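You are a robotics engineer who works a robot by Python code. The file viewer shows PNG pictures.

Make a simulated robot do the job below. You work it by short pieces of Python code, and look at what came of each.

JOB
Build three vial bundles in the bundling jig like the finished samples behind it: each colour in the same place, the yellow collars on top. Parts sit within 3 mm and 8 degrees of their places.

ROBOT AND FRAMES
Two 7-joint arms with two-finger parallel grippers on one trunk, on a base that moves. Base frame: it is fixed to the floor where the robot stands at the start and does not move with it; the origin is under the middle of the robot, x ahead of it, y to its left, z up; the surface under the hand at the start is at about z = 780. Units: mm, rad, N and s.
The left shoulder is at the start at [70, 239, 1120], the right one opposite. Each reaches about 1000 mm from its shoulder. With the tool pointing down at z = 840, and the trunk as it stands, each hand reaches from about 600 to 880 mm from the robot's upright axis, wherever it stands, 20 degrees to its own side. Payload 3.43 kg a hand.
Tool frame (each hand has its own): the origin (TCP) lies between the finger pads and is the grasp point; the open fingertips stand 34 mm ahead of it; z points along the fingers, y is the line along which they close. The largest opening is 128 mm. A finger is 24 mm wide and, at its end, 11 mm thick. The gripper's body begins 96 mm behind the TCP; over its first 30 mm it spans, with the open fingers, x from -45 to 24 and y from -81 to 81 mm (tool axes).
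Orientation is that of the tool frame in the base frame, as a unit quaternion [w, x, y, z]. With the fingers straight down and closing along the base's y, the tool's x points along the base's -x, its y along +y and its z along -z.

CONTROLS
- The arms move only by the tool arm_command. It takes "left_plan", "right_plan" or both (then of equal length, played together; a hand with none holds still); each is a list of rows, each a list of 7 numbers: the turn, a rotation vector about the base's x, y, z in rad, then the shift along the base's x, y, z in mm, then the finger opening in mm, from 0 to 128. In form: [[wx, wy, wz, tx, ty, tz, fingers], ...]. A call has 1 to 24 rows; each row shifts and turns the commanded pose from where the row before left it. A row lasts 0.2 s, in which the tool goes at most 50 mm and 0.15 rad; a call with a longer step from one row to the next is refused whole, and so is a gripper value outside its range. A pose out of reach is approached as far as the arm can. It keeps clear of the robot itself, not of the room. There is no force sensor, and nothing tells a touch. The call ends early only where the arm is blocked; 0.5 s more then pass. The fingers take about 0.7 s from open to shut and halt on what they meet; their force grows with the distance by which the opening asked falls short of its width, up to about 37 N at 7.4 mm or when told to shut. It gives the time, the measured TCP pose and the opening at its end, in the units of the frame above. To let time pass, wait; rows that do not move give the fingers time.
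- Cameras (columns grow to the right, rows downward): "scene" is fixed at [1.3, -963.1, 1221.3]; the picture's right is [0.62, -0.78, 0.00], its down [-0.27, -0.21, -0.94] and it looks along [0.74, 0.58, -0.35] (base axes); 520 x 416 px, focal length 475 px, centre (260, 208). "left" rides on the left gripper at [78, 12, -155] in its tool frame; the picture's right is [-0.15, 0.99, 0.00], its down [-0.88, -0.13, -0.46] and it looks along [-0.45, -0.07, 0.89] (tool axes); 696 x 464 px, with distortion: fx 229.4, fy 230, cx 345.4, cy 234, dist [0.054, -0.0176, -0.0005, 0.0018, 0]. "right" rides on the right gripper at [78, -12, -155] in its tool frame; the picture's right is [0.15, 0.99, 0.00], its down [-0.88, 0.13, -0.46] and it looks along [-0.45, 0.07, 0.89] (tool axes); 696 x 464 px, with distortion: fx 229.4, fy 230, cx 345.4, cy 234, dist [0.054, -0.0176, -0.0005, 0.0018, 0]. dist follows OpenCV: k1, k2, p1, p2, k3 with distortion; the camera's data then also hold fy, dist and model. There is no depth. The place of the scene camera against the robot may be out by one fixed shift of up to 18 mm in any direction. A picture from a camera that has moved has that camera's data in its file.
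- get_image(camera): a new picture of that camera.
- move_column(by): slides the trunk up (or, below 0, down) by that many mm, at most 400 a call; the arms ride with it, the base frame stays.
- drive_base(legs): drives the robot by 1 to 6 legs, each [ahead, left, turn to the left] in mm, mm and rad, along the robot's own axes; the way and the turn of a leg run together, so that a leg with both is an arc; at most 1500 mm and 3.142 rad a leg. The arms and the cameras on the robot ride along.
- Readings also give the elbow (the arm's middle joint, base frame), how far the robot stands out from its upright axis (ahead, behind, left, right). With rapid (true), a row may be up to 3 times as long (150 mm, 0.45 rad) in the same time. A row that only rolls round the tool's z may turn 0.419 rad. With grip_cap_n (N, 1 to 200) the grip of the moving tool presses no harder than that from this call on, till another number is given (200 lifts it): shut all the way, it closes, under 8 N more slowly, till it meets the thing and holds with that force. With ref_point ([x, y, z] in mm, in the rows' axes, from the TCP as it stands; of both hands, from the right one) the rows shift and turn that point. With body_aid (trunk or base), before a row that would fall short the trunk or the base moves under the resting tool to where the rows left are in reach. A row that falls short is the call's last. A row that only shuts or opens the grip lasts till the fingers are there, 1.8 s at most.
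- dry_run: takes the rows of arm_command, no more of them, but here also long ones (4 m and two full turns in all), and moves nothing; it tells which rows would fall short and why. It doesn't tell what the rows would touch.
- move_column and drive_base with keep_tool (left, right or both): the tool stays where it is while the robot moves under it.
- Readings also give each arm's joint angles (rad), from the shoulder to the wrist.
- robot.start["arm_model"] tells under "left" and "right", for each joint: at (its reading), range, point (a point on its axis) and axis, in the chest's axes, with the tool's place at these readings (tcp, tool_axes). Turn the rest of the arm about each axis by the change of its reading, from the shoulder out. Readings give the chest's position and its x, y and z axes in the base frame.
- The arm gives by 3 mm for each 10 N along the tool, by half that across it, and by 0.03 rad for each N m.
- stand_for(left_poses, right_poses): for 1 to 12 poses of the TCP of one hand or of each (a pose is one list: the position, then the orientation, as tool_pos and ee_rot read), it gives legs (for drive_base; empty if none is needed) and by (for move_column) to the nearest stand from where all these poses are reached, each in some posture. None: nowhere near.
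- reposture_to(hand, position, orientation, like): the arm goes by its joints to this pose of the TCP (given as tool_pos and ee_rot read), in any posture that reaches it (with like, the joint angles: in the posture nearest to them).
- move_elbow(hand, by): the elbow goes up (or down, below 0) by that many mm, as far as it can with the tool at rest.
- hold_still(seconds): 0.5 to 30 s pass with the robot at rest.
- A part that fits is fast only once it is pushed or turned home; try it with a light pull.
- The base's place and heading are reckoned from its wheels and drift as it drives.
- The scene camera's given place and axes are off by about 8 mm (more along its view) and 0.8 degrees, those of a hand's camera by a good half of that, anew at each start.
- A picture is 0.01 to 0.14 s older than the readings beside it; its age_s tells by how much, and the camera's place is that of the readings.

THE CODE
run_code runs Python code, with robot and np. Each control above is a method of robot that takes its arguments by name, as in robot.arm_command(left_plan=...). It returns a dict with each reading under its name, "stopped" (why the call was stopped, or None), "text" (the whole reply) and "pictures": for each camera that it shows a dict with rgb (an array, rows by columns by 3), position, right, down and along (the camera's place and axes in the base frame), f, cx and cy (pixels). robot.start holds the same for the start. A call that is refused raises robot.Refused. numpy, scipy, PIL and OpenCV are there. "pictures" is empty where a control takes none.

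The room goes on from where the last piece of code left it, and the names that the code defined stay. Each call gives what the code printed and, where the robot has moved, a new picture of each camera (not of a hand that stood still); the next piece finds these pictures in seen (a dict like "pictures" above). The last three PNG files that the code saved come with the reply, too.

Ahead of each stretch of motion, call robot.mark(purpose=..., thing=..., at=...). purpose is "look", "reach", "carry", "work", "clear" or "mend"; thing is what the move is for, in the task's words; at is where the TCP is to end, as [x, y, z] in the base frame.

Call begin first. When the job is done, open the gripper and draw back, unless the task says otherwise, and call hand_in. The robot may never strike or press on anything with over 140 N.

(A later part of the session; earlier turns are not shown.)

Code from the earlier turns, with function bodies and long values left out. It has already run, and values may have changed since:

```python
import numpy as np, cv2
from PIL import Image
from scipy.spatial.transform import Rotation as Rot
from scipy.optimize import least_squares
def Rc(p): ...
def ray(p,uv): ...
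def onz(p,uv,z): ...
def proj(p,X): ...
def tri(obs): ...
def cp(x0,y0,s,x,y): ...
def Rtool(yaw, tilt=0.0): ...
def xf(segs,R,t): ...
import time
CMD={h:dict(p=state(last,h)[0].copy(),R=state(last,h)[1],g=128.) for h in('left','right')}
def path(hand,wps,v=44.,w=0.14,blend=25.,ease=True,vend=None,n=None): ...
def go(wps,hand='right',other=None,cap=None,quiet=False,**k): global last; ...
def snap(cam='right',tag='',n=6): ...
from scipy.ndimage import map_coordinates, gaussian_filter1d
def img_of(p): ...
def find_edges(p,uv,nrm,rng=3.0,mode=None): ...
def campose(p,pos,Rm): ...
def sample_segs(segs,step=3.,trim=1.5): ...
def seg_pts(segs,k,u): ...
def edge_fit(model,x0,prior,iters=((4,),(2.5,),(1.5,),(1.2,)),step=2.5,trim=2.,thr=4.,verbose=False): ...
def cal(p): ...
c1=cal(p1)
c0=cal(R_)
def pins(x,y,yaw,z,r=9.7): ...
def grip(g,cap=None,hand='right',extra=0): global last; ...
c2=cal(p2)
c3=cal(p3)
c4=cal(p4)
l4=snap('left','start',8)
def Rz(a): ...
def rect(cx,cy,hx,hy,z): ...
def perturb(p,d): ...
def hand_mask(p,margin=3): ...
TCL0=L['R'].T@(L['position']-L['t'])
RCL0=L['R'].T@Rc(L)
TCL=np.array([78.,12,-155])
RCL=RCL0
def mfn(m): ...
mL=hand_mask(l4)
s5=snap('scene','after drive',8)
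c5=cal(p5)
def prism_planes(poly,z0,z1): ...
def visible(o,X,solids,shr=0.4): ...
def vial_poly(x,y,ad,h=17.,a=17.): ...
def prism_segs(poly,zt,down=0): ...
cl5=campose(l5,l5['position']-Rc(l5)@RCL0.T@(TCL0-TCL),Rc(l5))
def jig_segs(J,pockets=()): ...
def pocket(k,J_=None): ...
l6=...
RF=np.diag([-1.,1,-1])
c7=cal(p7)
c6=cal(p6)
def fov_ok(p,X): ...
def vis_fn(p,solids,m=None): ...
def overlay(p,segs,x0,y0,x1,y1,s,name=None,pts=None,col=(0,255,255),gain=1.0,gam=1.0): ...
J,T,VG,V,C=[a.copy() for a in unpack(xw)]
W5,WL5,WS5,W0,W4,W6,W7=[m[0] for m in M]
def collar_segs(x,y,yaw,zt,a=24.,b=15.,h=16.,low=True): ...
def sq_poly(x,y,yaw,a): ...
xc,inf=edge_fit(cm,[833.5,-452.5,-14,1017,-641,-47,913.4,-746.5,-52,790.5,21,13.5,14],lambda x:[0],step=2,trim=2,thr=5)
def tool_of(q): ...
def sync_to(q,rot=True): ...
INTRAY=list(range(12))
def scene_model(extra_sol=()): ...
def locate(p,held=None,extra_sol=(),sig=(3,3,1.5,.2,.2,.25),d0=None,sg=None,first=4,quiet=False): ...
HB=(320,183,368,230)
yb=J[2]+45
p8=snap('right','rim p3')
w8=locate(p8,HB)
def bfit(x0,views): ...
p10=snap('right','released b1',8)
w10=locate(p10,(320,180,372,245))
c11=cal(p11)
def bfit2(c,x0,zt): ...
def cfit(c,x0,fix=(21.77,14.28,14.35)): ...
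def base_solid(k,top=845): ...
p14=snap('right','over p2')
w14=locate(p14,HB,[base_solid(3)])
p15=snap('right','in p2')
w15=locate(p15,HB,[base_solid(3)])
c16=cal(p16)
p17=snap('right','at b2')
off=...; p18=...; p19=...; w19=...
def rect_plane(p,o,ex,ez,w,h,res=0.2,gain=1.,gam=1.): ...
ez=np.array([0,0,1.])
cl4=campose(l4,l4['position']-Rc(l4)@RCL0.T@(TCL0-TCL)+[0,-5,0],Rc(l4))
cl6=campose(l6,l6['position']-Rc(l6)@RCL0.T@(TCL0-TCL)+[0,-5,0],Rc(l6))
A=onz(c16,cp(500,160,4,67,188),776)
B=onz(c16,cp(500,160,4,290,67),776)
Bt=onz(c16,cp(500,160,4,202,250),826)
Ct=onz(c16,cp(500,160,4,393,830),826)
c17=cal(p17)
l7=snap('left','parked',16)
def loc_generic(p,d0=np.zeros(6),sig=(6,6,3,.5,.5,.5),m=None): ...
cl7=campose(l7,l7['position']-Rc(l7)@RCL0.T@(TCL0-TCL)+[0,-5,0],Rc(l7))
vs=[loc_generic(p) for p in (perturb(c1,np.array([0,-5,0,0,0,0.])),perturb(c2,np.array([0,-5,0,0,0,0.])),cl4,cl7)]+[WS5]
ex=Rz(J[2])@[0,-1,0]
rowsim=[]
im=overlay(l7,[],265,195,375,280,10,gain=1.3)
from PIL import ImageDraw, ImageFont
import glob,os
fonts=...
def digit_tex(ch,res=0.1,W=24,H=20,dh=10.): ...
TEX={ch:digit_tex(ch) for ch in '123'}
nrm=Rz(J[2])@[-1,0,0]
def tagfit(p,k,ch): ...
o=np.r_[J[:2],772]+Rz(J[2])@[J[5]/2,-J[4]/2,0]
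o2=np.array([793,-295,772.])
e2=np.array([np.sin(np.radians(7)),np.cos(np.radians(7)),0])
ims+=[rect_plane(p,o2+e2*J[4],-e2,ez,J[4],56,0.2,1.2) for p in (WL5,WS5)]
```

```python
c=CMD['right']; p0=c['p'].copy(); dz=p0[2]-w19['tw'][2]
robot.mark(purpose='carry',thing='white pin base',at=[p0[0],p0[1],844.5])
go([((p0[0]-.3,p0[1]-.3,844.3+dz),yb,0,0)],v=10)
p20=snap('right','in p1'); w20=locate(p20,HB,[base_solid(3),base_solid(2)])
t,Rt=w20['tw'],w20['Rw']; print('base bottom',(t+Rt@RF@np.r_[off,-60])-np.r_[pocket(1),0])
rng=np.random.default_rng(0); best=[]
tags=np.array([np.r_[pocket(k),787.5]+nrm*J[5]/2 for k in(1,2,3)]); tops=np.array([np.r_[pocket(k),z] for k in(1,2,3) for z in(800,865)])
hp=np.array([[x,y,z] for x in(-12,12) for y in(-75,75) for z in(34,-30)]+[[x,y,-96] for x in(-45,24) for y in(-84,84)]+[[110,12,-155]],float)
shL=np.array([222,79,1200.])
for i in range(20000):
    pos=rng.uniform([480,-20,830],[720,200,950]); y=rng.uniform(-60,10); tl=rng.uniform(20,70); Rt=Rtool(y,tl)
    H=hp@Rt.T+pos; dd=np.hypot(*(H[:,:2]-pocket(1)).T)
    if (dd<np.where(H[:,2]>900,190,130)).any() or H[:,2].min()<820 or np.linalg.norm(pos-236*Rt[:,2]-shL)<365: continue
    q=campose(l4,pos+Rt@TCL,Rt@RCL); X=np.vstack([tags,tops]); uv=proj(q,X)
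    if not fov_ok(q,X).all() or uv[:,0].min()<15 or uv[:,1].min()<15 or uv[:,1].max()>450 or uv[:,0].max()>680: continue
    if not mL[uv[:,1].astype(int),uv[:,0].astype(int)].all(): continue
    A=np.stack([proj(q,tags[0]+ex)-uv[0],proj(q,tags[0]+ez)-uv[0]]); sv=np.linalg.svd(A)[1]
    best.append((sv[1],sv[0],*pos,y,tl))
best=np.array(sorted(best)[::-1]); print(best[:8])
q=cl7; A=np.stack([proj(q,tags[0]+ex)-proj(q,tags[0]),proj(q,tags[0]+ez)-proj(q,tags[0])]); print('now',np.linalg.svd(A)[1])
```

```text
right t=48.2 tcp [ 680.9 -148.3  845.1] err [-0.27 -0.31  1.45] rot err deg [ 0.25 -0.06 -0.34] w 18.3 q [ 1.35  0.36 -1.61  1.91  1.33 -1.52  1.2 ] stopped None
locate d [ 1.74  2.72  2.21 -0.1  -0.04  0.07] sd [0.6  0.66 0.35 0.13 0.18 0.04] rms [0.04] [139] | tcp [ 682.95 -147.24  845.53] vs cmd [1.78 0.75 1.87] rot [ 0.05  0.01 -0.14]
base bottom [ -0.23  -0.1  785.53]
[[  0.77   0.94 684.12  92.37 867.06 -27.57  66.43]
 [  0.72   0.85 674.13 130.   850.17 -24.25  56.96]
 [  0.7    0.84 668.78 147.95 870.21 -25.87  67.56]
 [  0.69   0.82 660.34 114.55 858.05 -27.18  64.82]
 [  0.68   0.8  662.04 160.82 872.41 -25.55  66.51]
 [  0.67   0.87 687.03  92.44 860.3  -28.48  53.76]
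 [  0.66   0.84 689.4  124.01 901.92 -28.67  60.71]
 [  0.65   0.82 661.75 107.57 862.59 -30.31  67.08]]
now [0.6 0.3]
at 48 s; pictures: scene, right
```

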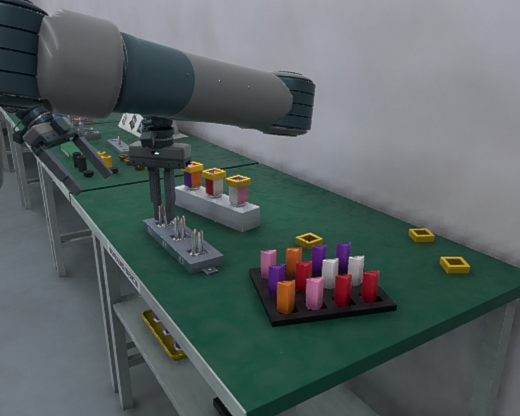

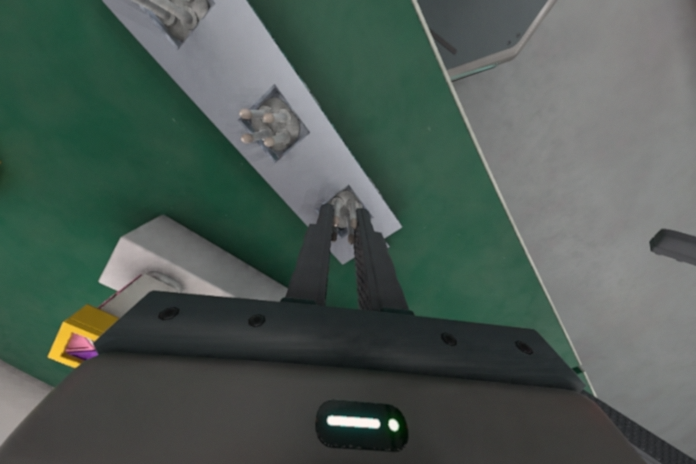

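```python
def udir(a): return np.array([np.cos(np.radians(a)),np.sin(np.radians(a))])
def vial_grasp(i): return V[i,:2]+8.0*udir(V[i,2])
p0=CMD['right']['p'].copy(); g=vial_grasp(8); BT=np.array([1.,0,0.5])
wr=[((p0[0],p0[1],925),yb,0,38),((g[0]-BT[0],g[1]-BT[1],925),-39.3,0,38),((g[0]-BT[0],g[1]-BT[1],880),-39.3,0,38)]
wl=[((682,95,868),-27.5,66,128)]
rows,_=path('left',wl); d=robot.dry_run(left_plan=rows)['text']; print(d)
if 'every row' in d:
    robot.mark(purpose='clear',thing='white pin base',at=[p0[0],p0[1],925])
    grip(36)
    robot.mark(purpose='reach',thing='pink vial',at=[*g,854])
    go(wr,other=wl,blend=30)
    l8=snap('left','tags',12); p21=snap('right','over pink')
    im=overlay(l8,[],0,120,330,400,4,gain=1.2); Image.fromarray(im[::-1,::-1]).save('a.png')
```

```text
every row is in reach
right t=48.7 tcp [ 681.7 -146.6  843.2] err [ 0.53  1.39 -0.45] rot err deg [ 0.11  0.02 -0.09] w 36.4 q [ 1.35  0.36 -1.62  1.91  1.33 -1.52  1.19] stopped None
right t=52.6 tcp [ 648.8 -483.1  879.2] err [ 2.78 -1.21 -0.8 ] rot err deg [ 0.07 -0.15  0.15] w 38.2 q [ 1.32  1.2  -1.53  2.22  1.38 -1.47  1.79] stopped None
left t=52.6 tcp [681.5  95.6 867.2] err [-0.5  0.6 -0.8] rot err deg [-0.15 -0.   -0.32] w 128.2 q [ 0.09  0.97 -0.56  2.32 -2.86  0.64 -2.52] stopped None
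at 53 s; pictures: scene, right, left, a.png
```

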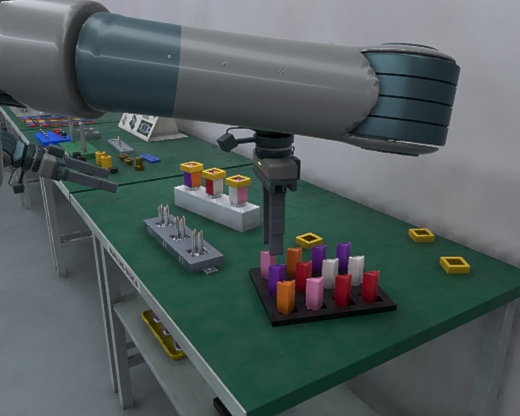

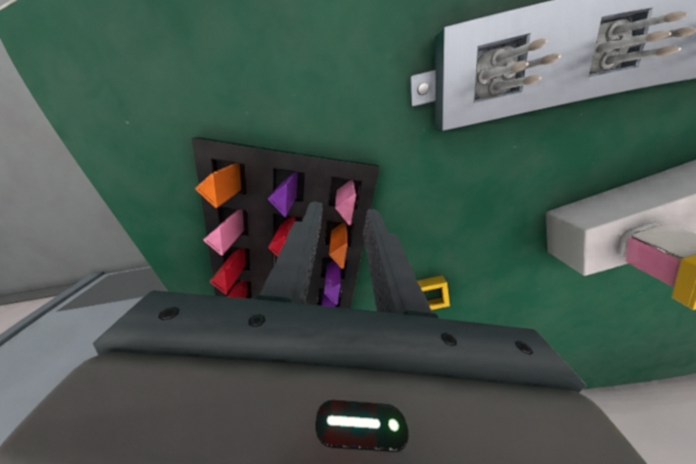

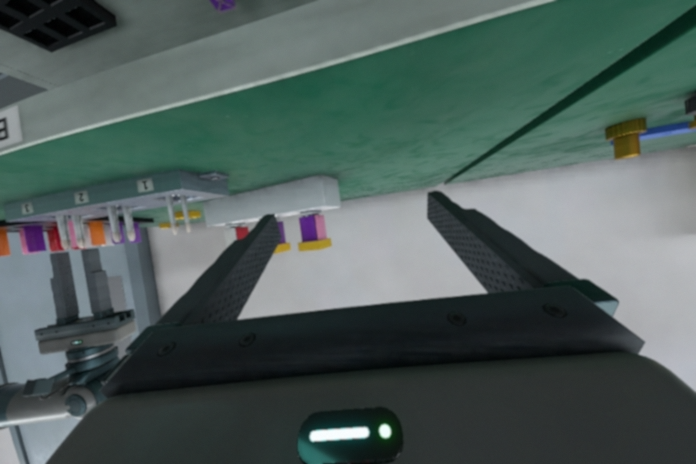

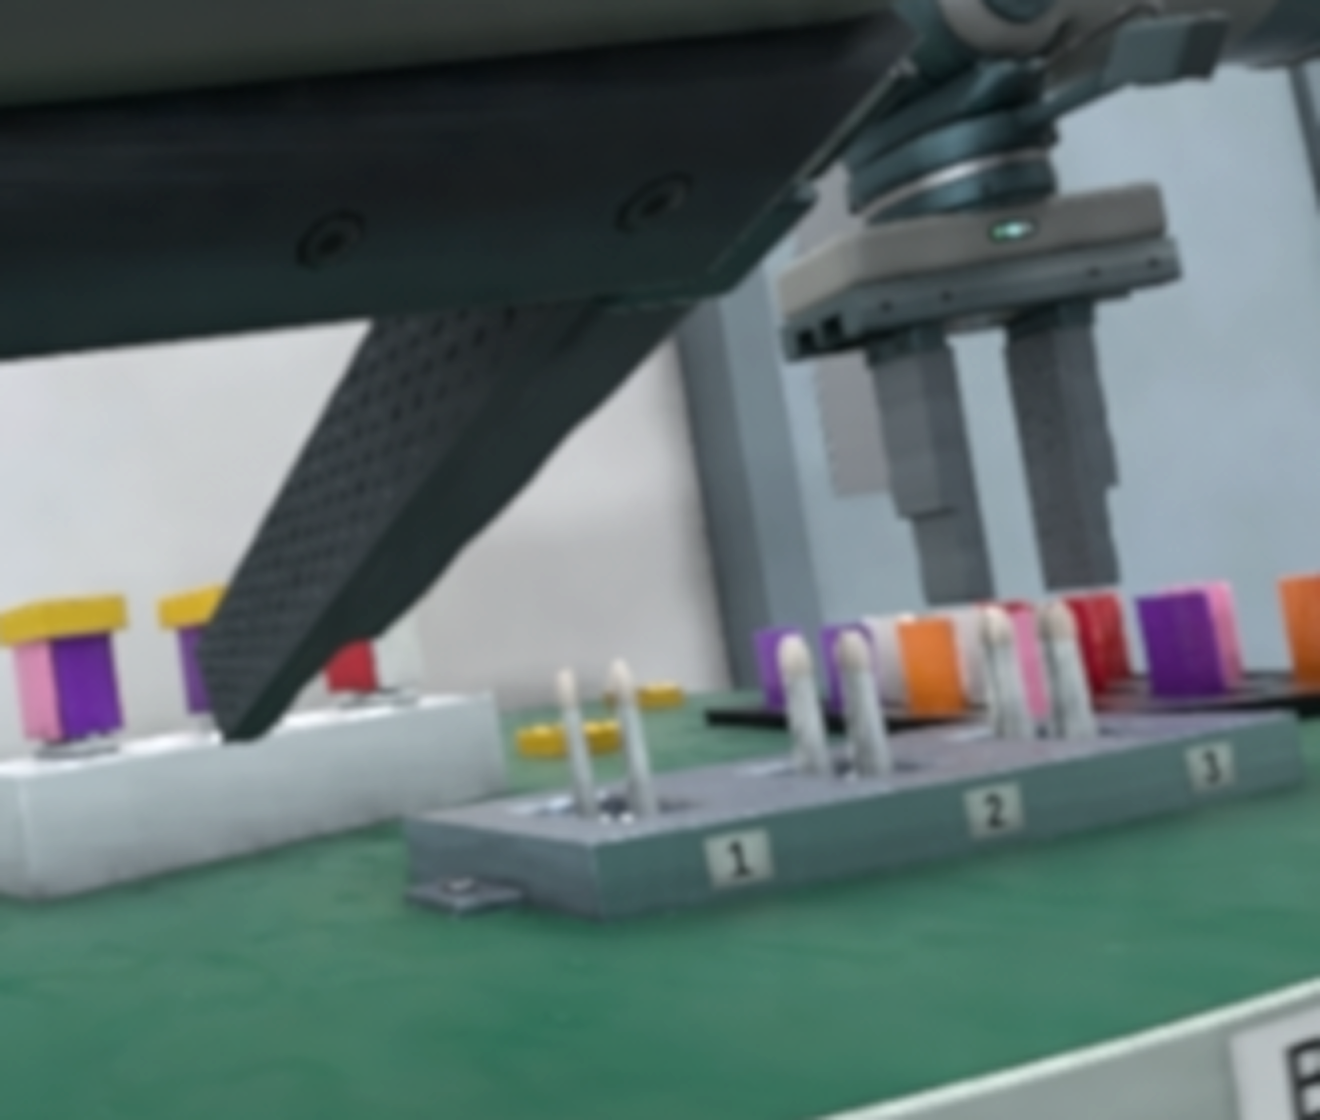

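```python
cl8=campose(l8,l8['position']-Rc(l8)@RCL0.T@(TCL0-TCL)+[0,-5,0],Rc(l8))
ims=[]
for p,u in ((WS5,563),(vs[3],563),(vs[2],563)):
    o=Rz(-19.84)@[u,140,0]+[0,0,738]
    ims.append(rect_plane(p,o,ex,ez,300,42,0.22,1.3))
Image.fromarray(np.vstack(ims)).save('a.png')
# sample geometry from the close picture p16/p17, the left views and the scene
def samp_segs(x):
    cx,cy,yaw,pit,zs,zt,hb,zv=x[:8]; sg=[];sol=[]
    for k in(-1,0,1):
        c=np.array([cx,cy])+Rz(yaw)[:2,:2]@[0,k*pit]
        sg+=collar_segs(*c,yaw,zt,x[8],x[9],x[10]); P4=sq_poly(*c,yaw,hb)
        sg+=[(np.r_[p,zv+2],np.r_[p,zt-16]) for p in P4]+[(np.r_[P4[i],zv],np.r_[P4[(i+1)%4],zv]) for i in range(4)]
        sol+=[prism_planes(sq_poly(*c,yaw,x[8]),zt-x[10],zt-.6),prism_planes(P4,zv,zt-3)]
    hw,hl=x[11],x[12]; st=xf(rect(0,0,hw,hl,0),Rz(yaw),np.array([cx,cy,zs])); sg+=st+[(s[0],s[0]-[0,0,45]) for s in st]
    sol.append(prism_planes([s[0] for s in st],776,zs))
    return sg,sol
w21=locate(p21,None,[base_solid(k) for k in(1,2,3)])
spics=[WL5,WS5,W5,w21,w20,perturb(c16,np.array([6,-2,0,0,0,0.])),perturb(c17,np.array([6,-2,0,0,0,0.]))]; smask=[hand_mask(p) for p in spics]
xs0=np.array([838.5,-161,-7,94,824,891,17,833,21.8,14.3,14.4,29.5,138])
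sg,sol=samp_segs(xs0)
a=overlay(spics[5],sg,500,160,696,420,3); b=overlay(WL5,sg,300,180,460,310,6); Image.fromarray(np.hstack([a,b])).save('b.png')
```

```text
locate d [ 2.34 -3.65 -0.5   0.37 -0.11  0.07] sd [0.44 0.25 0.13 0.05 0.11 0.02] rms [0.25] [415] | tcp [ 651.13 -485.8   877.84] vs cmd [ 5.11 -3.91 -2.16] rot [ 0.36 -0.25  0.24]
at 53 s; pictures: a.png, b.png
```

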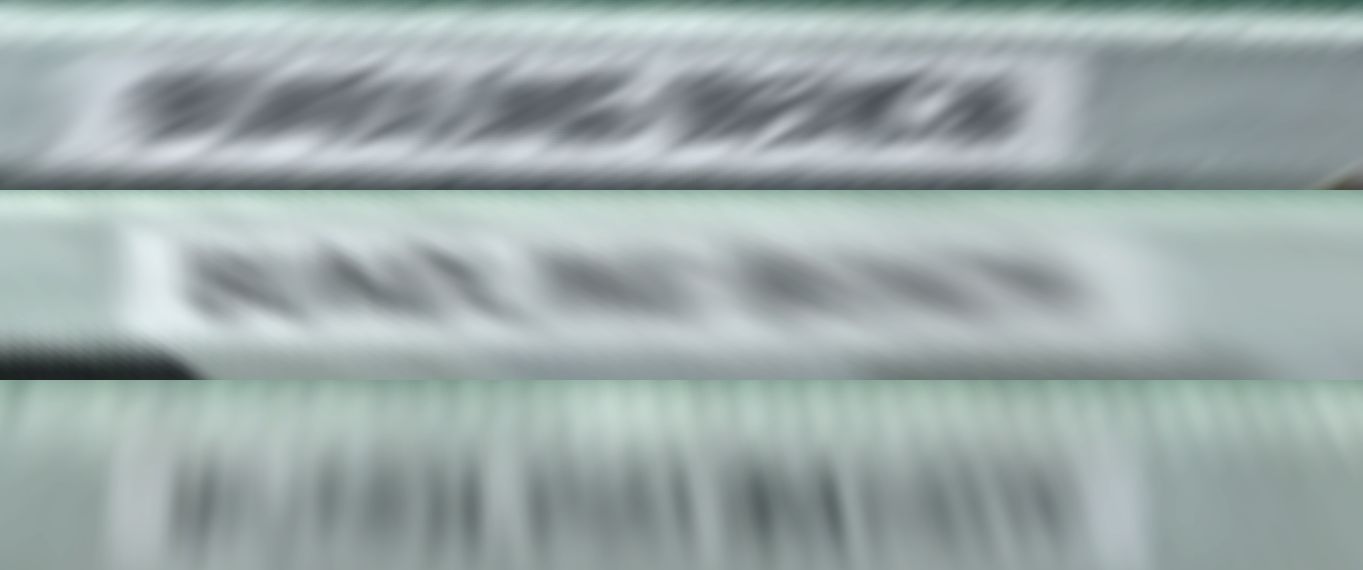

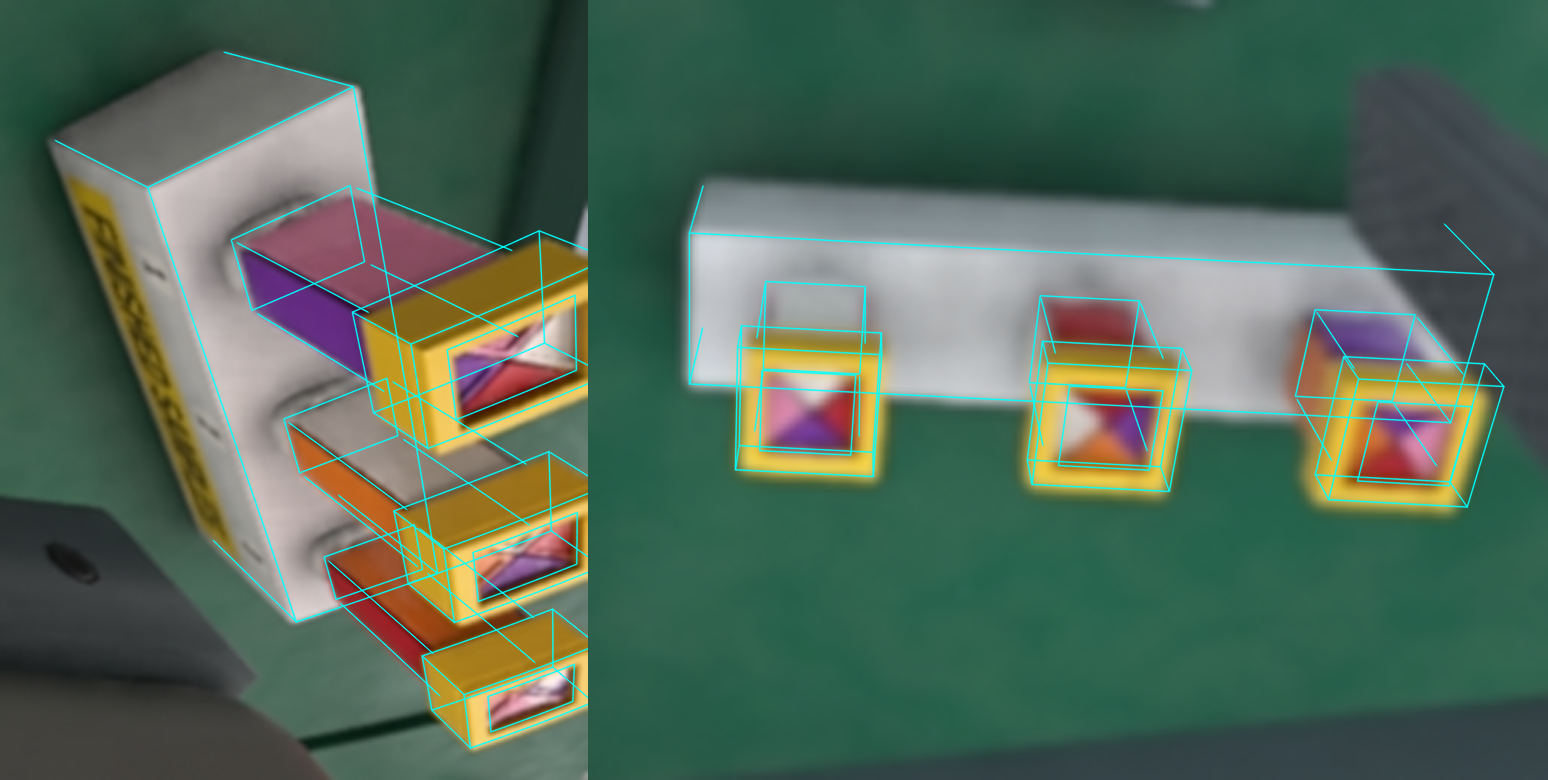

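```python
def AB(segs): return np.array([s[0] for s in segs],float),np.array([s[1] for s in segs],float)
def jig_full(J):
    sg=jig_segs(J)
    for s in(-1,1):
        r=rect(0,s*(J[4]/2+J[9]/2),J[8]/2,J[9]/2,J[10]-J[3])
        keep=[r[0],r[1],r[3]] if s>0 else [r[1],r[2],r[3]]
        sg+=xf(keep,Rz(J[2]),np.array([J[0],J[1],J[3]]))
    return sg
def jig_solid(J): return prism_planes([s[0] for s in jig_segs(J)],770,J[3])
def gmodel(g):
    J_,VG_,V_,K_,KG,S_=g[:11],g[11:14],g[14:50].reshape(12,3),g[50:59].reshape(3,3),g[59:63],g[63:74]
    sg=jig_full(J_); sol=[jig_solid(J_)]
    for v in V_:
        p=vial_poly(*v,VG_[1],VG_[2]); sg+=prism_segs(p,VG_[0],25); sol.append(prism_planes(p,785,VG_[0]))
    for k in K_:
        sg+=collar_segs(*k,*KG); sol.append(prism_planes(sq_poly(*k,KG[1]),KG[0]-KG[3],KG[0]-.6))
    s2,so2=samp_segs(np.r_[S_[:8],KG[1:],S_[8:10]]); sg+=s2; sol+=so2
    return sg,sol
def bundle(g0,gprior,items,iters=(3.,2.,1.4,1.2),step=4.):
    """items: dict(p=base camera, d=6, sig=6, mask, extra solids)"""
    g=np.array(g0,float); D=np.array([it['d'] for it in items],float); ng=len(g)
    for rng_ in iters:
        sg,sol=gmodel(g); k,u=sample_segs(sg,step,2.5); A,B=AB(sg); X=A[k]+(B[k]-A[k])*u[:,None]; Dv=(B-A)[k]; Dv/=np.linalg.norm(Dv,axis=1,keepdims=True)
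        data=[]
        for it,d in zip(items,D):
            q=perturb(it['p'],d); uv=proj(q,X); H,W=q['rgb'].shape[:2]
            ok=fov_ok(q,X)&(uv[:,0]>5)&(uv[:,0]<W-6)&(uv[:,1]>5)&(uv[:,1]<H-6); ok&=mfn(it['mask'])(uv,X)
            i=np.nonzero(ok)[0]; i=i[visible(q['position'],X[i],sol+it.get('sol',[]))]
            tn=proj(q,X[i]+Dv[i]*.5)-uv[i]; ln=np.linalg.norm(tn,axis=1); tn/=ln[:,None]+1e-9; nr=np.c_[-tn[:,1],tn[:,0]]
            o,s=find_edges(q,uv[i],nr,rng_); m=s>5
            data.append((i[m],(uv[i]+o[:,None]*nr)[m],nr[m],(np.clip(s/15,.3,1)*np.sqrt(np.clip(ln*2*step/3,0.1,1)))[m]))
        for gn in range(3):
            def pts(g): A,B=AB(gmodel(g)[0]); return A[k]+(B[k]-A[k])*u[:,None]
            X=pts(g); dX=np.stack([(pts(g+np.eye(ng)[j]*.01)-X)/.01 for j in range(ng)],-1)
            N=ng+6*len(items); Hs=np.zeros((N,N)); b=np.zeros(N); med=[]
            for n,(it,d,(i,tg,nr,wt)) in enumerate(zip(items,D,data)):
                q=perturb(it['p'],d); e=lambda q,Y:((proj(q,Y)-tg)*nr).sum(1); r=e(q,X[i]); med.append(round(float(np.median(np.abs(r))),2))
                Jx=np.stack([(e(q,X[i]+np.eye(3)[a]*.01)-r)/.01 for a in range(3)],1)
                Jg=np.einsum('na,nag->ng',Jx,dX[i]); Jd=np.stack([(e(perturb(it['p'],d+np.eye(6)[a]*.001),X[i])-r)/.001 for a in range(6)],1)
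                w=wt**2/(0.5**2)/(1+(r/max(0.35,rng_/4))**2); Jf=np.hstack([Jg,Jd]); idx=np.r_[np.arange(ng),ng+6*n+np.arange(6)]
                Hs[np.ix_(idx,idx)]+=Jf.T@(Jf*w[:,None]); b[idx]+=Jf.T@(w*r)
                ii=ng+6*n+np.arange(6); Hs[ii,ii]+=1/np.array(it['sig'])**2; b[ii]+=(d-it.get('mu',0))/np.array(it['sig'])**2
            mu,sd=gprior; Hs[np.arange(ng),np.arange(ng)]+=1/sd**2; b[:ng]+=(g-mu)/sd**2
            dx=-np.linalg.solve(Hs,b); g+=dx[:ng]; D+=dx[ng:].reshape(-1,6)
    return g,D,med,[len(d[0]) for d in data],np.sqrt(np.diag(np.linalg.inv(Hs)))
def item(p,d,sig,held=None,sol=()):
    m=hand_mask(p)
    if held: m[held[1]:held[3],held[0]:held[2]]=False
    return dict(p=p,d=np.array(d,float),sig=sig,mask=m,sol=list(sol))
sR=(1.5,1.5,.9,.15,.15,.2); sO=(6,6,1.5,.25,.25,.4); sL=(8,8,4,.6,.6,.6); sF=(6,6,1.5,.25,.25,.3); bs3=[base_solid(k) for k in(3,2,1)]
def dof(q,base): return np.r_[q['position']-base['position'],np.degrees(Rot.from_matrix(Rc(q)@Rc(base).T).as_rotvec())]
wl8=loc_generic(cl8)
items=[item(c5,C[0],sO,HB),item(cl5,C[1],sL),item(s5,C[2],(12,12,12,1,1,1),(370,60,460,215)),item(c0,C[3],sO),item(c4,C[4],sO,HB),item(c6,C[5],sR,HB),item(c7,C[6],sR,HB),
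 item(cal(p8),w8['d'],sR,HB),item(cal(p10),w10['d'],sR,(315,180,372,245)),item(cal(p14),w14['d'],sR,HB,bs3[:1]),item(cal(p15),w15['d'],sR,HB,bs3[:1]),item(cal(p19),w19['d'],sR,HB,bs3[:2]),item(cal(p20),w20['d'],sR,HB,bs3[:2]),
 item(cal(p21),w21['d'],sR,None,bs3),item(c11,[7,-2,0,0,0,0],sF),item(c16,[7,-2,0,0,0,0],sF),item(c17,[7,-2,0,0,0,0],sF)]
g0=np.r_[J[:8],24,22,781,VG,V.ravel(),xc[:9],xc[9:13],840,-163,-7,90,824,891,16.7,834,29.5,137,0]
gs=np.full(len(g0),20.); gs[[6,7,73]]=.01; gs[16:50:3]=2
t0=time.time(); g,D,med,ns,sd=bundle(g0,(g0,gs),items,iters=(4.,3.,2.,1.4,1.2)); print(time.time()-t0)
print('J',g[:11],sd[:11]);print('VG',g[11:14],sd[11:14]);print(g[14:50].reshape(12,3));print(g[50:59],g[59:63]);print('S',g[63:74],sd[63:74])
for it,d,m_,n in zip(items,D,med,ns): print('%-14s'%it['p']['tag'],d,m_,n)
sg,sol=gmodel(g)
overlay(perturb(items[13]['p'],D[13]),sg,170,0,696,320,2.7,'a.png') if False else None
overlay(perturb(items[13]['p'],D[13]),sg,180,0,696,320,3,'a.png')
overlay(perturb(items[15]['p'],D[15]),sg,500,160,696,420,4,'b.png')
```

```text
[-0.61 -0.77 -2.82  0.16  0.33  0.35] [0.14] [203]
6.420304298400879
J [ 650.79 -232.81  -19.88  798.56  271.51   72.8    38.     90.     24.13   22.1   781.08] [0.56 0.59 0.06 0.81 0.86 0.23 0.01 0.01 0.14 0.11 0.87]
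VG [835.39  16.18  16.56] [0.7  0.08 0.07]
[[ 574.19 -569.06 -130.07]
 [ 613.09 -600.62 -128.87]
 [ 652.16 -632.49 -129.42]
 [ 691.05 -664.48 -128.48]
 [ 612.24 -522.57 -129.94]
 [ 651.31 -554.   -129.52]
 [ 690.4  -585.88 -129.26]
 [ 729.53 -617.48 -129.97]
 [ 650.39 -475.78 -130.1 ]
 [ 689.48 -507.47 -129.61]
 [ 728.66 -539.24 -129.65]
 [ 768.07 -569.37 -133.42]]
[ 831.12 -454.08  -15.06 1016.64 -638.49  -46.51  910.94 -744.44  -51.59] [792.1   21.36  14.64  14.6 ]
S [ 835.99 -164.71   -7.47   90.25  826.33  893.91   16.14  835.85   30.18  135.4     0.  ] [0.95 0.76 0.06 0.3  0.73 0.54 0.07 0.71 0.1  0.43 0.01]
after drive    [ 2.7  -1.61  0.46 -0.03 -0.06  0.03] 0.23 1036
after drive    [ 5.76 -6.57 -3.8  -0.1   0.5   0.3 ] 0.2 1041
after drive    [ 0.48  4.07 -2.46 -0.15  0.02 -0.51] 0.24 1306
start          [ 0.36 -3.35 -0.62 -0.09  0.03 -0.47] 0.18 359
lifted b1      [-0.12 -5.69 -1.04 -0.08 -0.03 -0.23] 0.14 338
high over p3   [-0.59  0.43 -1.09 -0.03 -0.08 -0.  ] 0.19 730
over p3        [-1.18 -0.06  0.68 -0.01  0.13  0.04] 0.13 335
rim p3         [-1.02 -0.06  0.11 -0.08  0.14 -0.02] 0.13 324
released b1    [ 0.56  0.72 -0.79 -0.    0.05  0.06] 0.11 246
over p2        [ 0.18  0.64  1.02 -0.04  0.07  0.11] 0.07 265
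in p2          [ 0.21  0.31 -0.43  0.03  0.08 -0.  ] 0.07 243
over p1        [-0.65  0.33  0.89 -0.04  0.08  0.02] 0.09 242
in p1          [0.75 0.87 1.85 0.03 0.07 0.05] 0.1 204
over pink      [ 1.16 -2.12 -0.56  0.02  0.   -0.05] 0.2 452
over b3        [ 3.13 -2.44 -0.85  0.18  0.13  0.  ] 0.12 181
over b2        [ 2.48 -0.22 -0.89 -0.05  0.25 -0.  ] 0.19 632
at b2          [ 1.54 -1.59 -1.24 -0.05  0.04  0.02] 0.19 392
at 53 s; pictures: a.png, b.png
```

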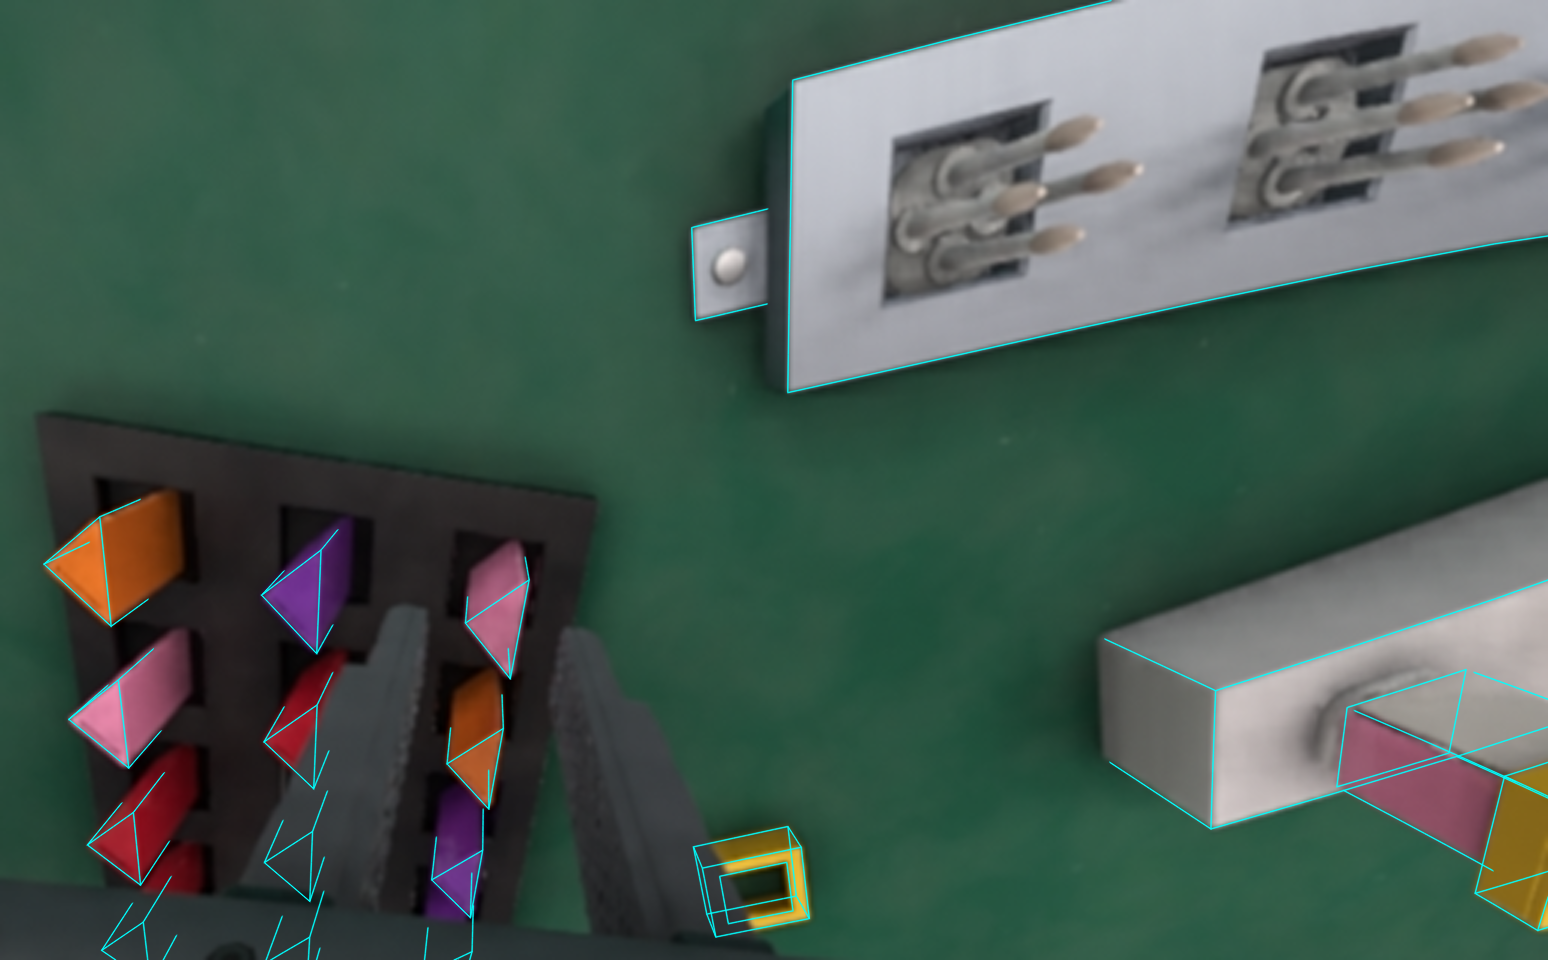

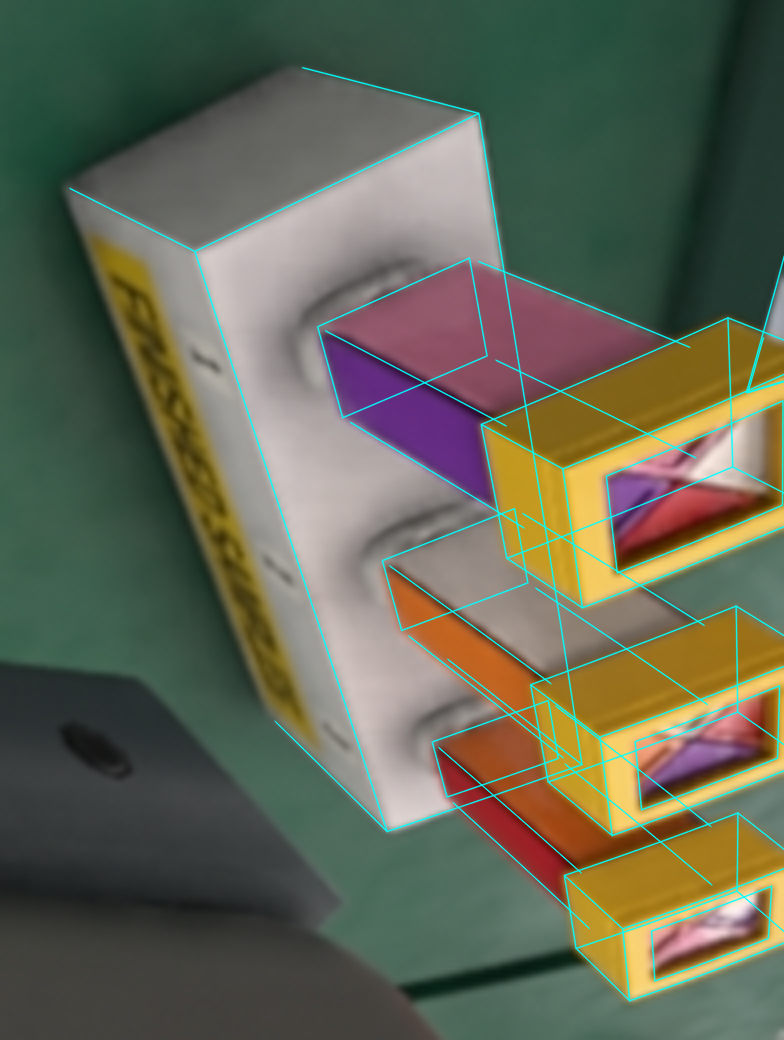

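```python
G=g.copy(); J=G[:11].copy(); VG=G[11:14].copy(); V=G[14:50].reshape(12,3).copy(); V[11]=[767.8,-570.9,-129.6]
K=G[50:59].reshape(3,3).copy(); KG=G[59:63].copy(); SS=G[63:74].copy(); SC=D[2].copy()
WP={it['p']['tag']+str(i):perturb(it['p'],d) for i,(it,d) in enumerate(zip(items,D))}; print(list(WP))
def bulb(p,X,rad=4.5):
    """centroid of the beige bulb near 3D point X"""
    im=img_of(p); uv=proj(p,X)
    for it in range(5):
        r_=max(np.linalg.norm(proj(p,X+Rc(p)[:,a]*rad)-proj(p,X)) for a in(0,1))
        Lz=proj(p,X+[0,0,7.])-proj(p,X); h=int(r_+np.linalg.norm(Lz))+2
        x0,y0=int(round(uv[0]))-h,int(round(uv[1]))-h
        if x0<0 or y0<0 or x0+2*h>=im.shape[1] or y0+2*h>=im.shape[0]: return None,0
        w=im[y0:y0+2*h+1,x0:x0+2*h+1]; gx,gy=np.meshgrid(np.arange(2*h+1)+x0,np.arange(2*h+1)+y0)
        ch=(w[...,0]-w[...,2])/(w.mean(2)+10)
        dd=np.stack([gx-uv[0],gy-uv[1]],-1); s=np.clip(dd@Lz/(Lz@Lz+1e-6),-1,1); dist_=np.linalg.norm(dd-s[...,None]*Lz,axis=2)
        msk=dist_<r_; top=np.percentile(ch[msk],92); bg=np.percentile(ch[msk],10)
        wt=np.clip(ch-(bg+.55*(top-bg)),0,.3*(top-bg))*msk
        if wt.sum()<=0: return None,0
        uv=np.array([(wt*gx).sum(),(wt*gy).sum()])/wt.sum()
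    return uv,top-bg
BP={k:np.r_[pocket(k),J[2]] for k in(1,2,3)}; ZB=836.; RP=10.
views={3:['over p29','in p210','over pink13'],2:['over p111','in p112','over pink13']}
ims=[]; obs=[]
for k,vv in views.items():
    for nm in vv:
        p=WP[nm]; P4=pins(*BP[k],ZB,RP); uvs=[bulb(p,X)[0] for X in P4]; c_=proj(p,P4).mean(0).astype(int)
        x0,y0=np.clip(c_[0]-35,0,696-70),np.clip(c_[1]-30,0,464-60); im=overlay(p,[],x0,y0,x0+70,y0+60,7,pts=P4)
        for j,u in enumerate(uvs):
            if u is not None: obs.append((k,j,p,u)); cv2.drawMarker(im,tuple(np.round((u-[x0,y0]+.5)*7-.5).astype(int)),(0,255,255),cv2.MARKER_CROSS,8)
        ims.append(im)
Image.fromarray(np.vstack([np.hstack(ims[:3]),np.hstack(ims[3:])])).save('a.png')
def fr(x):
    bp={3:x[0:3],2:x[3:6]}; return np.concatenate([proj(p,pins(*bp[k],x[6],x[7])[j])-u for k,j,p,u in obs])
r=least_squares(fr,np.r_[BP[3],BP[2],ZB,RP],loss='cauchy',f_scale=.5); print(r.x,pocket(3),pocket(2)); print(r.fun.reshape(-1,2).round(1).tolist())
```

```text
['after drive0', 'after drive1', 'after drive2', 'start3', 'lifted b14', 'high over p35', 'over p36', 'rim p37', 'released b18', 'over p29', 'in p210', 'over p111', 'in p112', 'over pink13', 'over b314', 'over b215', 'at b216']
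[ 621.88 -317.25  -19.72  651.35 -234.26  -19.69  835.2     9.8 ] [ 620.18 -317.44] [ 650.79 -232.81]
[[-0.1, -0.0], [-0.0, -0.2], [-0.0, -0.1], [-0.1, 0.1], [-0.1, -0.1], [-0.4, 0.2], [0.2, -0.1], [0.2, 0.2], [0.2, -0.1], [0.1, -0.1], [0.1, 0.1], [-0.4, -0.0], [0.0, 0.1], [-0.3, -0.4], [0.4, -0.1], [-0.1, -0.2], [0.3, 0.3], [-0.8, 0.1], [0.2, 0.1], [-0.1, 0.1], [-0.2, -0.3], [-3.3, 0.1]]
at 53 s; pictures: a.png
```

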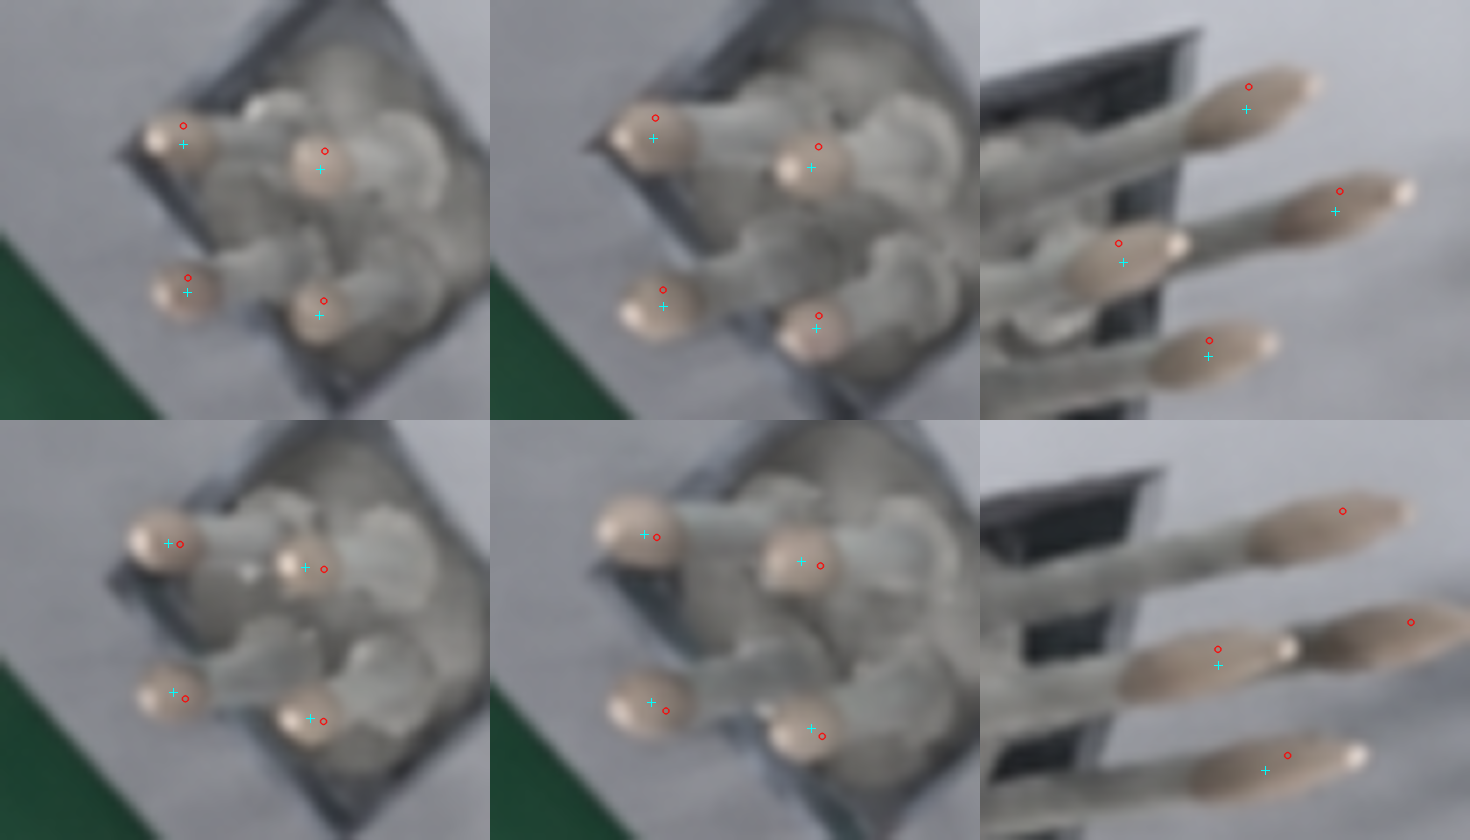

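```python
ONTABLE=[0,1,2]; PLACED=[]   # (pocket, slot, vial index)
SLOT={'front':180,'left':90,'back':0,'right':-90}   # outward direction relative to the jig
def slot_pose(k,slot):
    b=BP[k]; o=b[2]+SLOT[slot]; return np.r_[b[:2]+16.3*udir(o),o+180]
def slot_pin(k,slot):
    b=BP[k]; return b[:2]+RP*udir(b[2]+SLOT[slot])
BP[3]=r.x[0:3].copy(); BP[2]=r.x[3:6].copy(); ZB,RP=r.x[6:8]; BP[1]=np.r_[pocket(1),J[2]]
ZV=851.; CAPPED=[]
def scene_model(extra_sol=()):
    sg=jig_full(J); sol=[jig_solid(J)]+list(extra_sol)
    for i in INTRAY:
        p=vial_poly(*V[i],VG[1],VG[2]); sg+=prism_segs(p,VG[0],25); sol.append(prism_planes(p,785,VG[0]))
    for i in ONTABLE:
        sg+=collar_segs(*K[i],*KG); sol.append(prism_planes(sq_poly(*K[i],KG[1]),KG[0]-KG[3],KG[0]-.6))
    s2,so2=samp_segs(np.r_[SS[:8],KG[1:],SS[8:10]]); sg+=s2; sol+=so2
    for k in(1,2,3):
        if any(p[0]==k for p in PLACED): sol.append(prism_planes(sq_poly(*BP[k],18),790,ZV+1))
        else: sol.append(prism_planes(sq_poly(*BP[k][:2],BP[k][2]+45,11),786,845))
        if k in CAPPED: sol.append(prism_planes(sq_poly(*BP[k],23),838,856))
    return sg,sol
SIG=(2,2,1.2,.15,.15,.2)
def locate(p,held=None,extra_sol=(),sig=SIG,d0=None,first=4,quiet=False,base=None):
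    c=cal(p) if base is None else base; m=hand_mask(p)
    if held is not None: m[held[1]:held[3],held[0]:held[2]]=False
    sg,sol=scene_model(extra_sol); d=np.zeros(6) if d0 is None else np.array(d0,float); sig=np.array(sig,float); step=3.5
    k,u=sample_segs(sg,step,2.5); X,Dv=seg_pts(sg,k,u); Dv/=np.linalg.norm(Dv,axis=1,keepdims=True); H,W=p['rgb'].shape[:2]
    for rng_ in (first,2.5,1.6,1.2):
        q=perturb(c,d); uv=proj(q,X); ok=fov_ok(q,X)&(uv[:,0]>5)&(uv[:,0]<W-6)&(uv[:,1]>5)&(uv[:,1]<H-6); ok&=mfn(m)(uv,X)
        i=np.nonzero(ok)[0]; i=i[visible(q['position'],X[i],sol)]
        tn=proj(q,X[i]+Dv[i]*.5)-uv[i]; ln=np.linalg.norm(tn,axis=1); tn/=ln[:,None]+1e-9; nr=np.c_[-tn[:,1],tn[:,0]]
        o,s=find_edges(q,uv[i],nr,rng_); mm=s>5; tg=(uv[i]+o[:,None]*nr)[mm]; wt=(np.clip(s/15,.3,1)*np.sqrt(np.clip(ln*2*step/3,.1,1)))[mm]; nr=nr[mm]; Y=X[i][mm]
        e=lambda d:((proj(perturb(c,d),Y)-tg)*nr).sum(1)
        for gn in range(4):
            r=e(d); Jd=np.stack([(e(d+np.eye(6)[a]*.001)-r)/.001 for a in range(6)],1); w=wt**2/.6**2/(1+(r/max(.35,rng_/4))**2)
            Hs=Jd.T@(Jd*w[:,None])+np.diag(1/sig**2); d=d-np.linalg.solve(Hs,Jd.T@(w*r)+d/sig**2)
    q=perturb(c,d); q['d']=d; q['med']=float(np.median(np.abs(r)))
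    if p.get('cam')=='right':
        t,Rt=tool_of(q); q['tw'],q['Rw']=t,Rt; cm_=p.get('cmd',CMD['right']); q['bias']=t-cm_['p']
        if not quiet: print('locate d',d,'sd',np.sqrt(np.diag(np.linalg.inv(Hs)))[:3],'med %.2f n %d'%(q['med'],len(r)),'| tcp',t,'bias',q['bias'],'rot',np.degrees(Rot.from_matrix(Rt@cm_['R'].T).as_rotvec()))
    elif not quiet: print('locate',p.get('cam'),d,'med %.2f n %d'%(q['med'],len(r)))
    return q
w21=locate(p21,d0=D[13])
WL=locate(l8,base=cl8,sig=(8,8,4,.6,.6,.6),d0=dof(wl8,cl8))
DEPTH=14.
g_=vial_grasp(8); a=np.r_[g_,VG[0]+34-DEPTH]-w21['bias']; yp=V[8,2]+90
robot.mark(purpose='reach',thing='pink vial',at=[*g_,855.4])
go([((a[0],a[1],a[2]+14),yp,0,34),(a,yp,0,30)],v=16,blend=4)
p22=snap('right','at pink'); w22=locate(p22)
t,Rt=w22['tw'],w22['Rw']; print('vial centre in hand',RF@Rt.T@(np.r_[g_,VG[0]]-t))
overlay(w22,prism_segs(vial_poly(*V[8],VG[1],VG[2]),VG[0],55),300,175,400,265,8,'a.png')
```

```text
locate d [ 1.14 -2.17 -0.61  0.04  0.   -0.05] sd [0.2  0.24 0.16] med 0.20 n 501 | tcp [ 649.56 -485.37  877.84] bias [ 3.54 -3.48 -2.16] rot [ 0.02 -0.14  0.12]
locate left [-1.57 -1.38 -2.54  0.03  0.22  0.05] med 0.31 n 754
right t=53.6 tcp [ 643.4 -478.3  856.6] err [ 1.7   0.12 -0.95] rot err deg [-0.04 -0.11 -0.4 ] w 30.3 q [ 1.27  1.19 -1.54  2.22  1.33 -1.44  1.83] stopped None
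locate d [ 1.86 -2.24 -2.4  -0.01 -0.04  0.04] sd [0.19 0.24 0.16] med 0.20 n 417 | tcp [ 644.96 -481.03  855.63] bias [ 3.26 -2.61 -1.92] rot [-0.   -0.11 -0.26]
vial centre in hand [  0.75  -0.51 -20.24]
at 54 s; pictures: scene, right, a.png
```

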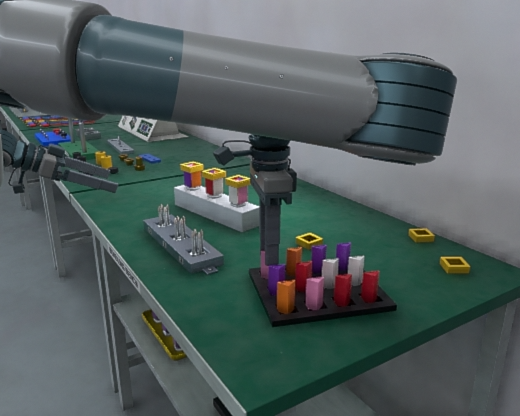

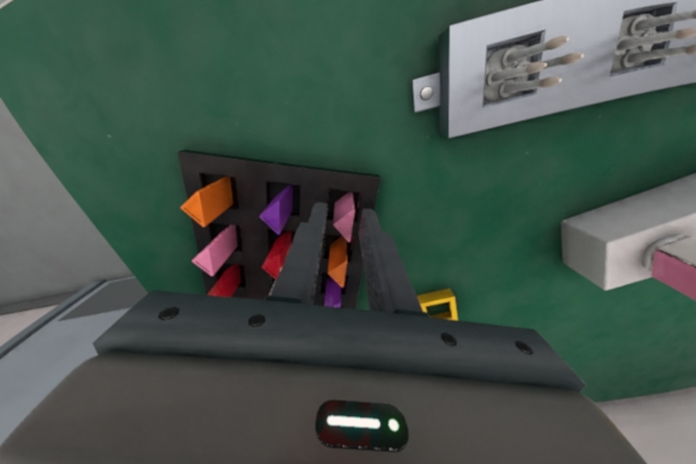

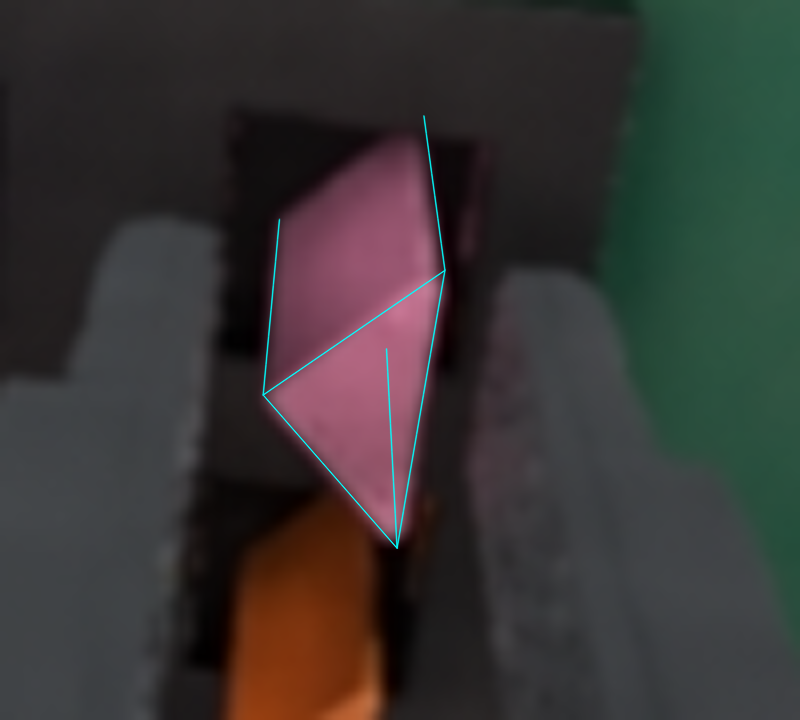

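```python
grip(0,cap=20)
p23=snap('right','gripped pink'); INTRAY.remove(8)
HV=(322,180,368,250)
w23=locate(p23,HV)
BJ=np.array([1.2,-0.8,0.])
ypl=BP[1][2]; hole=np.array([0.7,1.5]); tg=slot_pin(1,'left')-Rz(ypl)[:2,:2]@hole; a=np.r_[tg,926]-BJ; p0=CMD['right']['p']
robot.mark(purpose='carry',thing='pink vial',at=[*tg,887])
go([((p0[0],p0[1],950),yp,0,0),((a[0],a[1],950),ypl,0,0),(a,ypl,0,0)],blend=22)
p24=snap('right','hover 1L',8); w24=locate(p24,HV); l9=snap('left','hover 1L',8); wl=locate(l9,base=campose(l9,WL['position'],Rc(WL)),sig=(1,1,1,.1,.1,.1),first=2.5)
t,Rt=w24['tw'],w24['Rw']
vs_=xf(prism_segs(vial_poly(0.7,8,-90,VG[1],VG[2]),-20.2,55)+prism_segs(vial_poly(0.7,8,-90,VG[1],VG[2]),-75.2),Rt@RF,t)
a=overlay(w23,[],310,165,390,255,8); b=overlay(w24,vs_,310,165,390,255,8,pts=pins(*BP[1],ZB,RP)); c_=overlay(w24,[],310,165,390,255,8)
Image.fromarray(np.hstack([a,b,c_])).save('a.png')
a=overlay(wl,vs_,140,190,240,310,8,pts=pins(*BP[1],ZB,RP)); b=overlay(wl,[],140,190,240,310,8); Image.fromarray(np.hstack([a,b])[::-1,::-1]).save('b.png')
```

```text
right t=54.6 tcp [ 643.2 -478.2  857. ] err [ 1.5   0.22 -0.55] rot err deg [ 0.   0.  -0.4] w 15.5 q [ 1.27  1.19 -1.54  2.22  1.33 -1.44  1.83] stopped None
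locate d [ 1.69 -3.11 -0.87 -0.05 -0.06  0.02] sd [0.18 0.24 0.16] med 0.20 n 423 | tcp [ 644.6  -480.92  856.06] bias [ 2.9  -2.5  -1.49] rot [ 0.05  0.03 -0.23]
right t=58.3 tcp [ 683.6 -138.3  924.1] err [ 1.24  1.03 -1.9 ] rot err deg [ 0.34 -0.06 -0.15] w 15.4 q [ 1.45  0.35 -1.52  1.93  1.46 -1.61  2.  ] stopped None
locate d [ 0.11  0.56  1.2   0.11 -0.02  0.07] sd [0.37 0.27 0.2 ] med 0.14 n 480 | tcp [ 683.29 -137.67  923.7 ] bias [ 0.93  1.66 -2.3 ] rot [ 0.45 -0.09 -0.16]
locate left [ 0.1   0.87 -0.55 -0.08 -0.03  0.  ] med 0.28 n 743
at 58 s; pictures: scene, right, a.png, b.png
```

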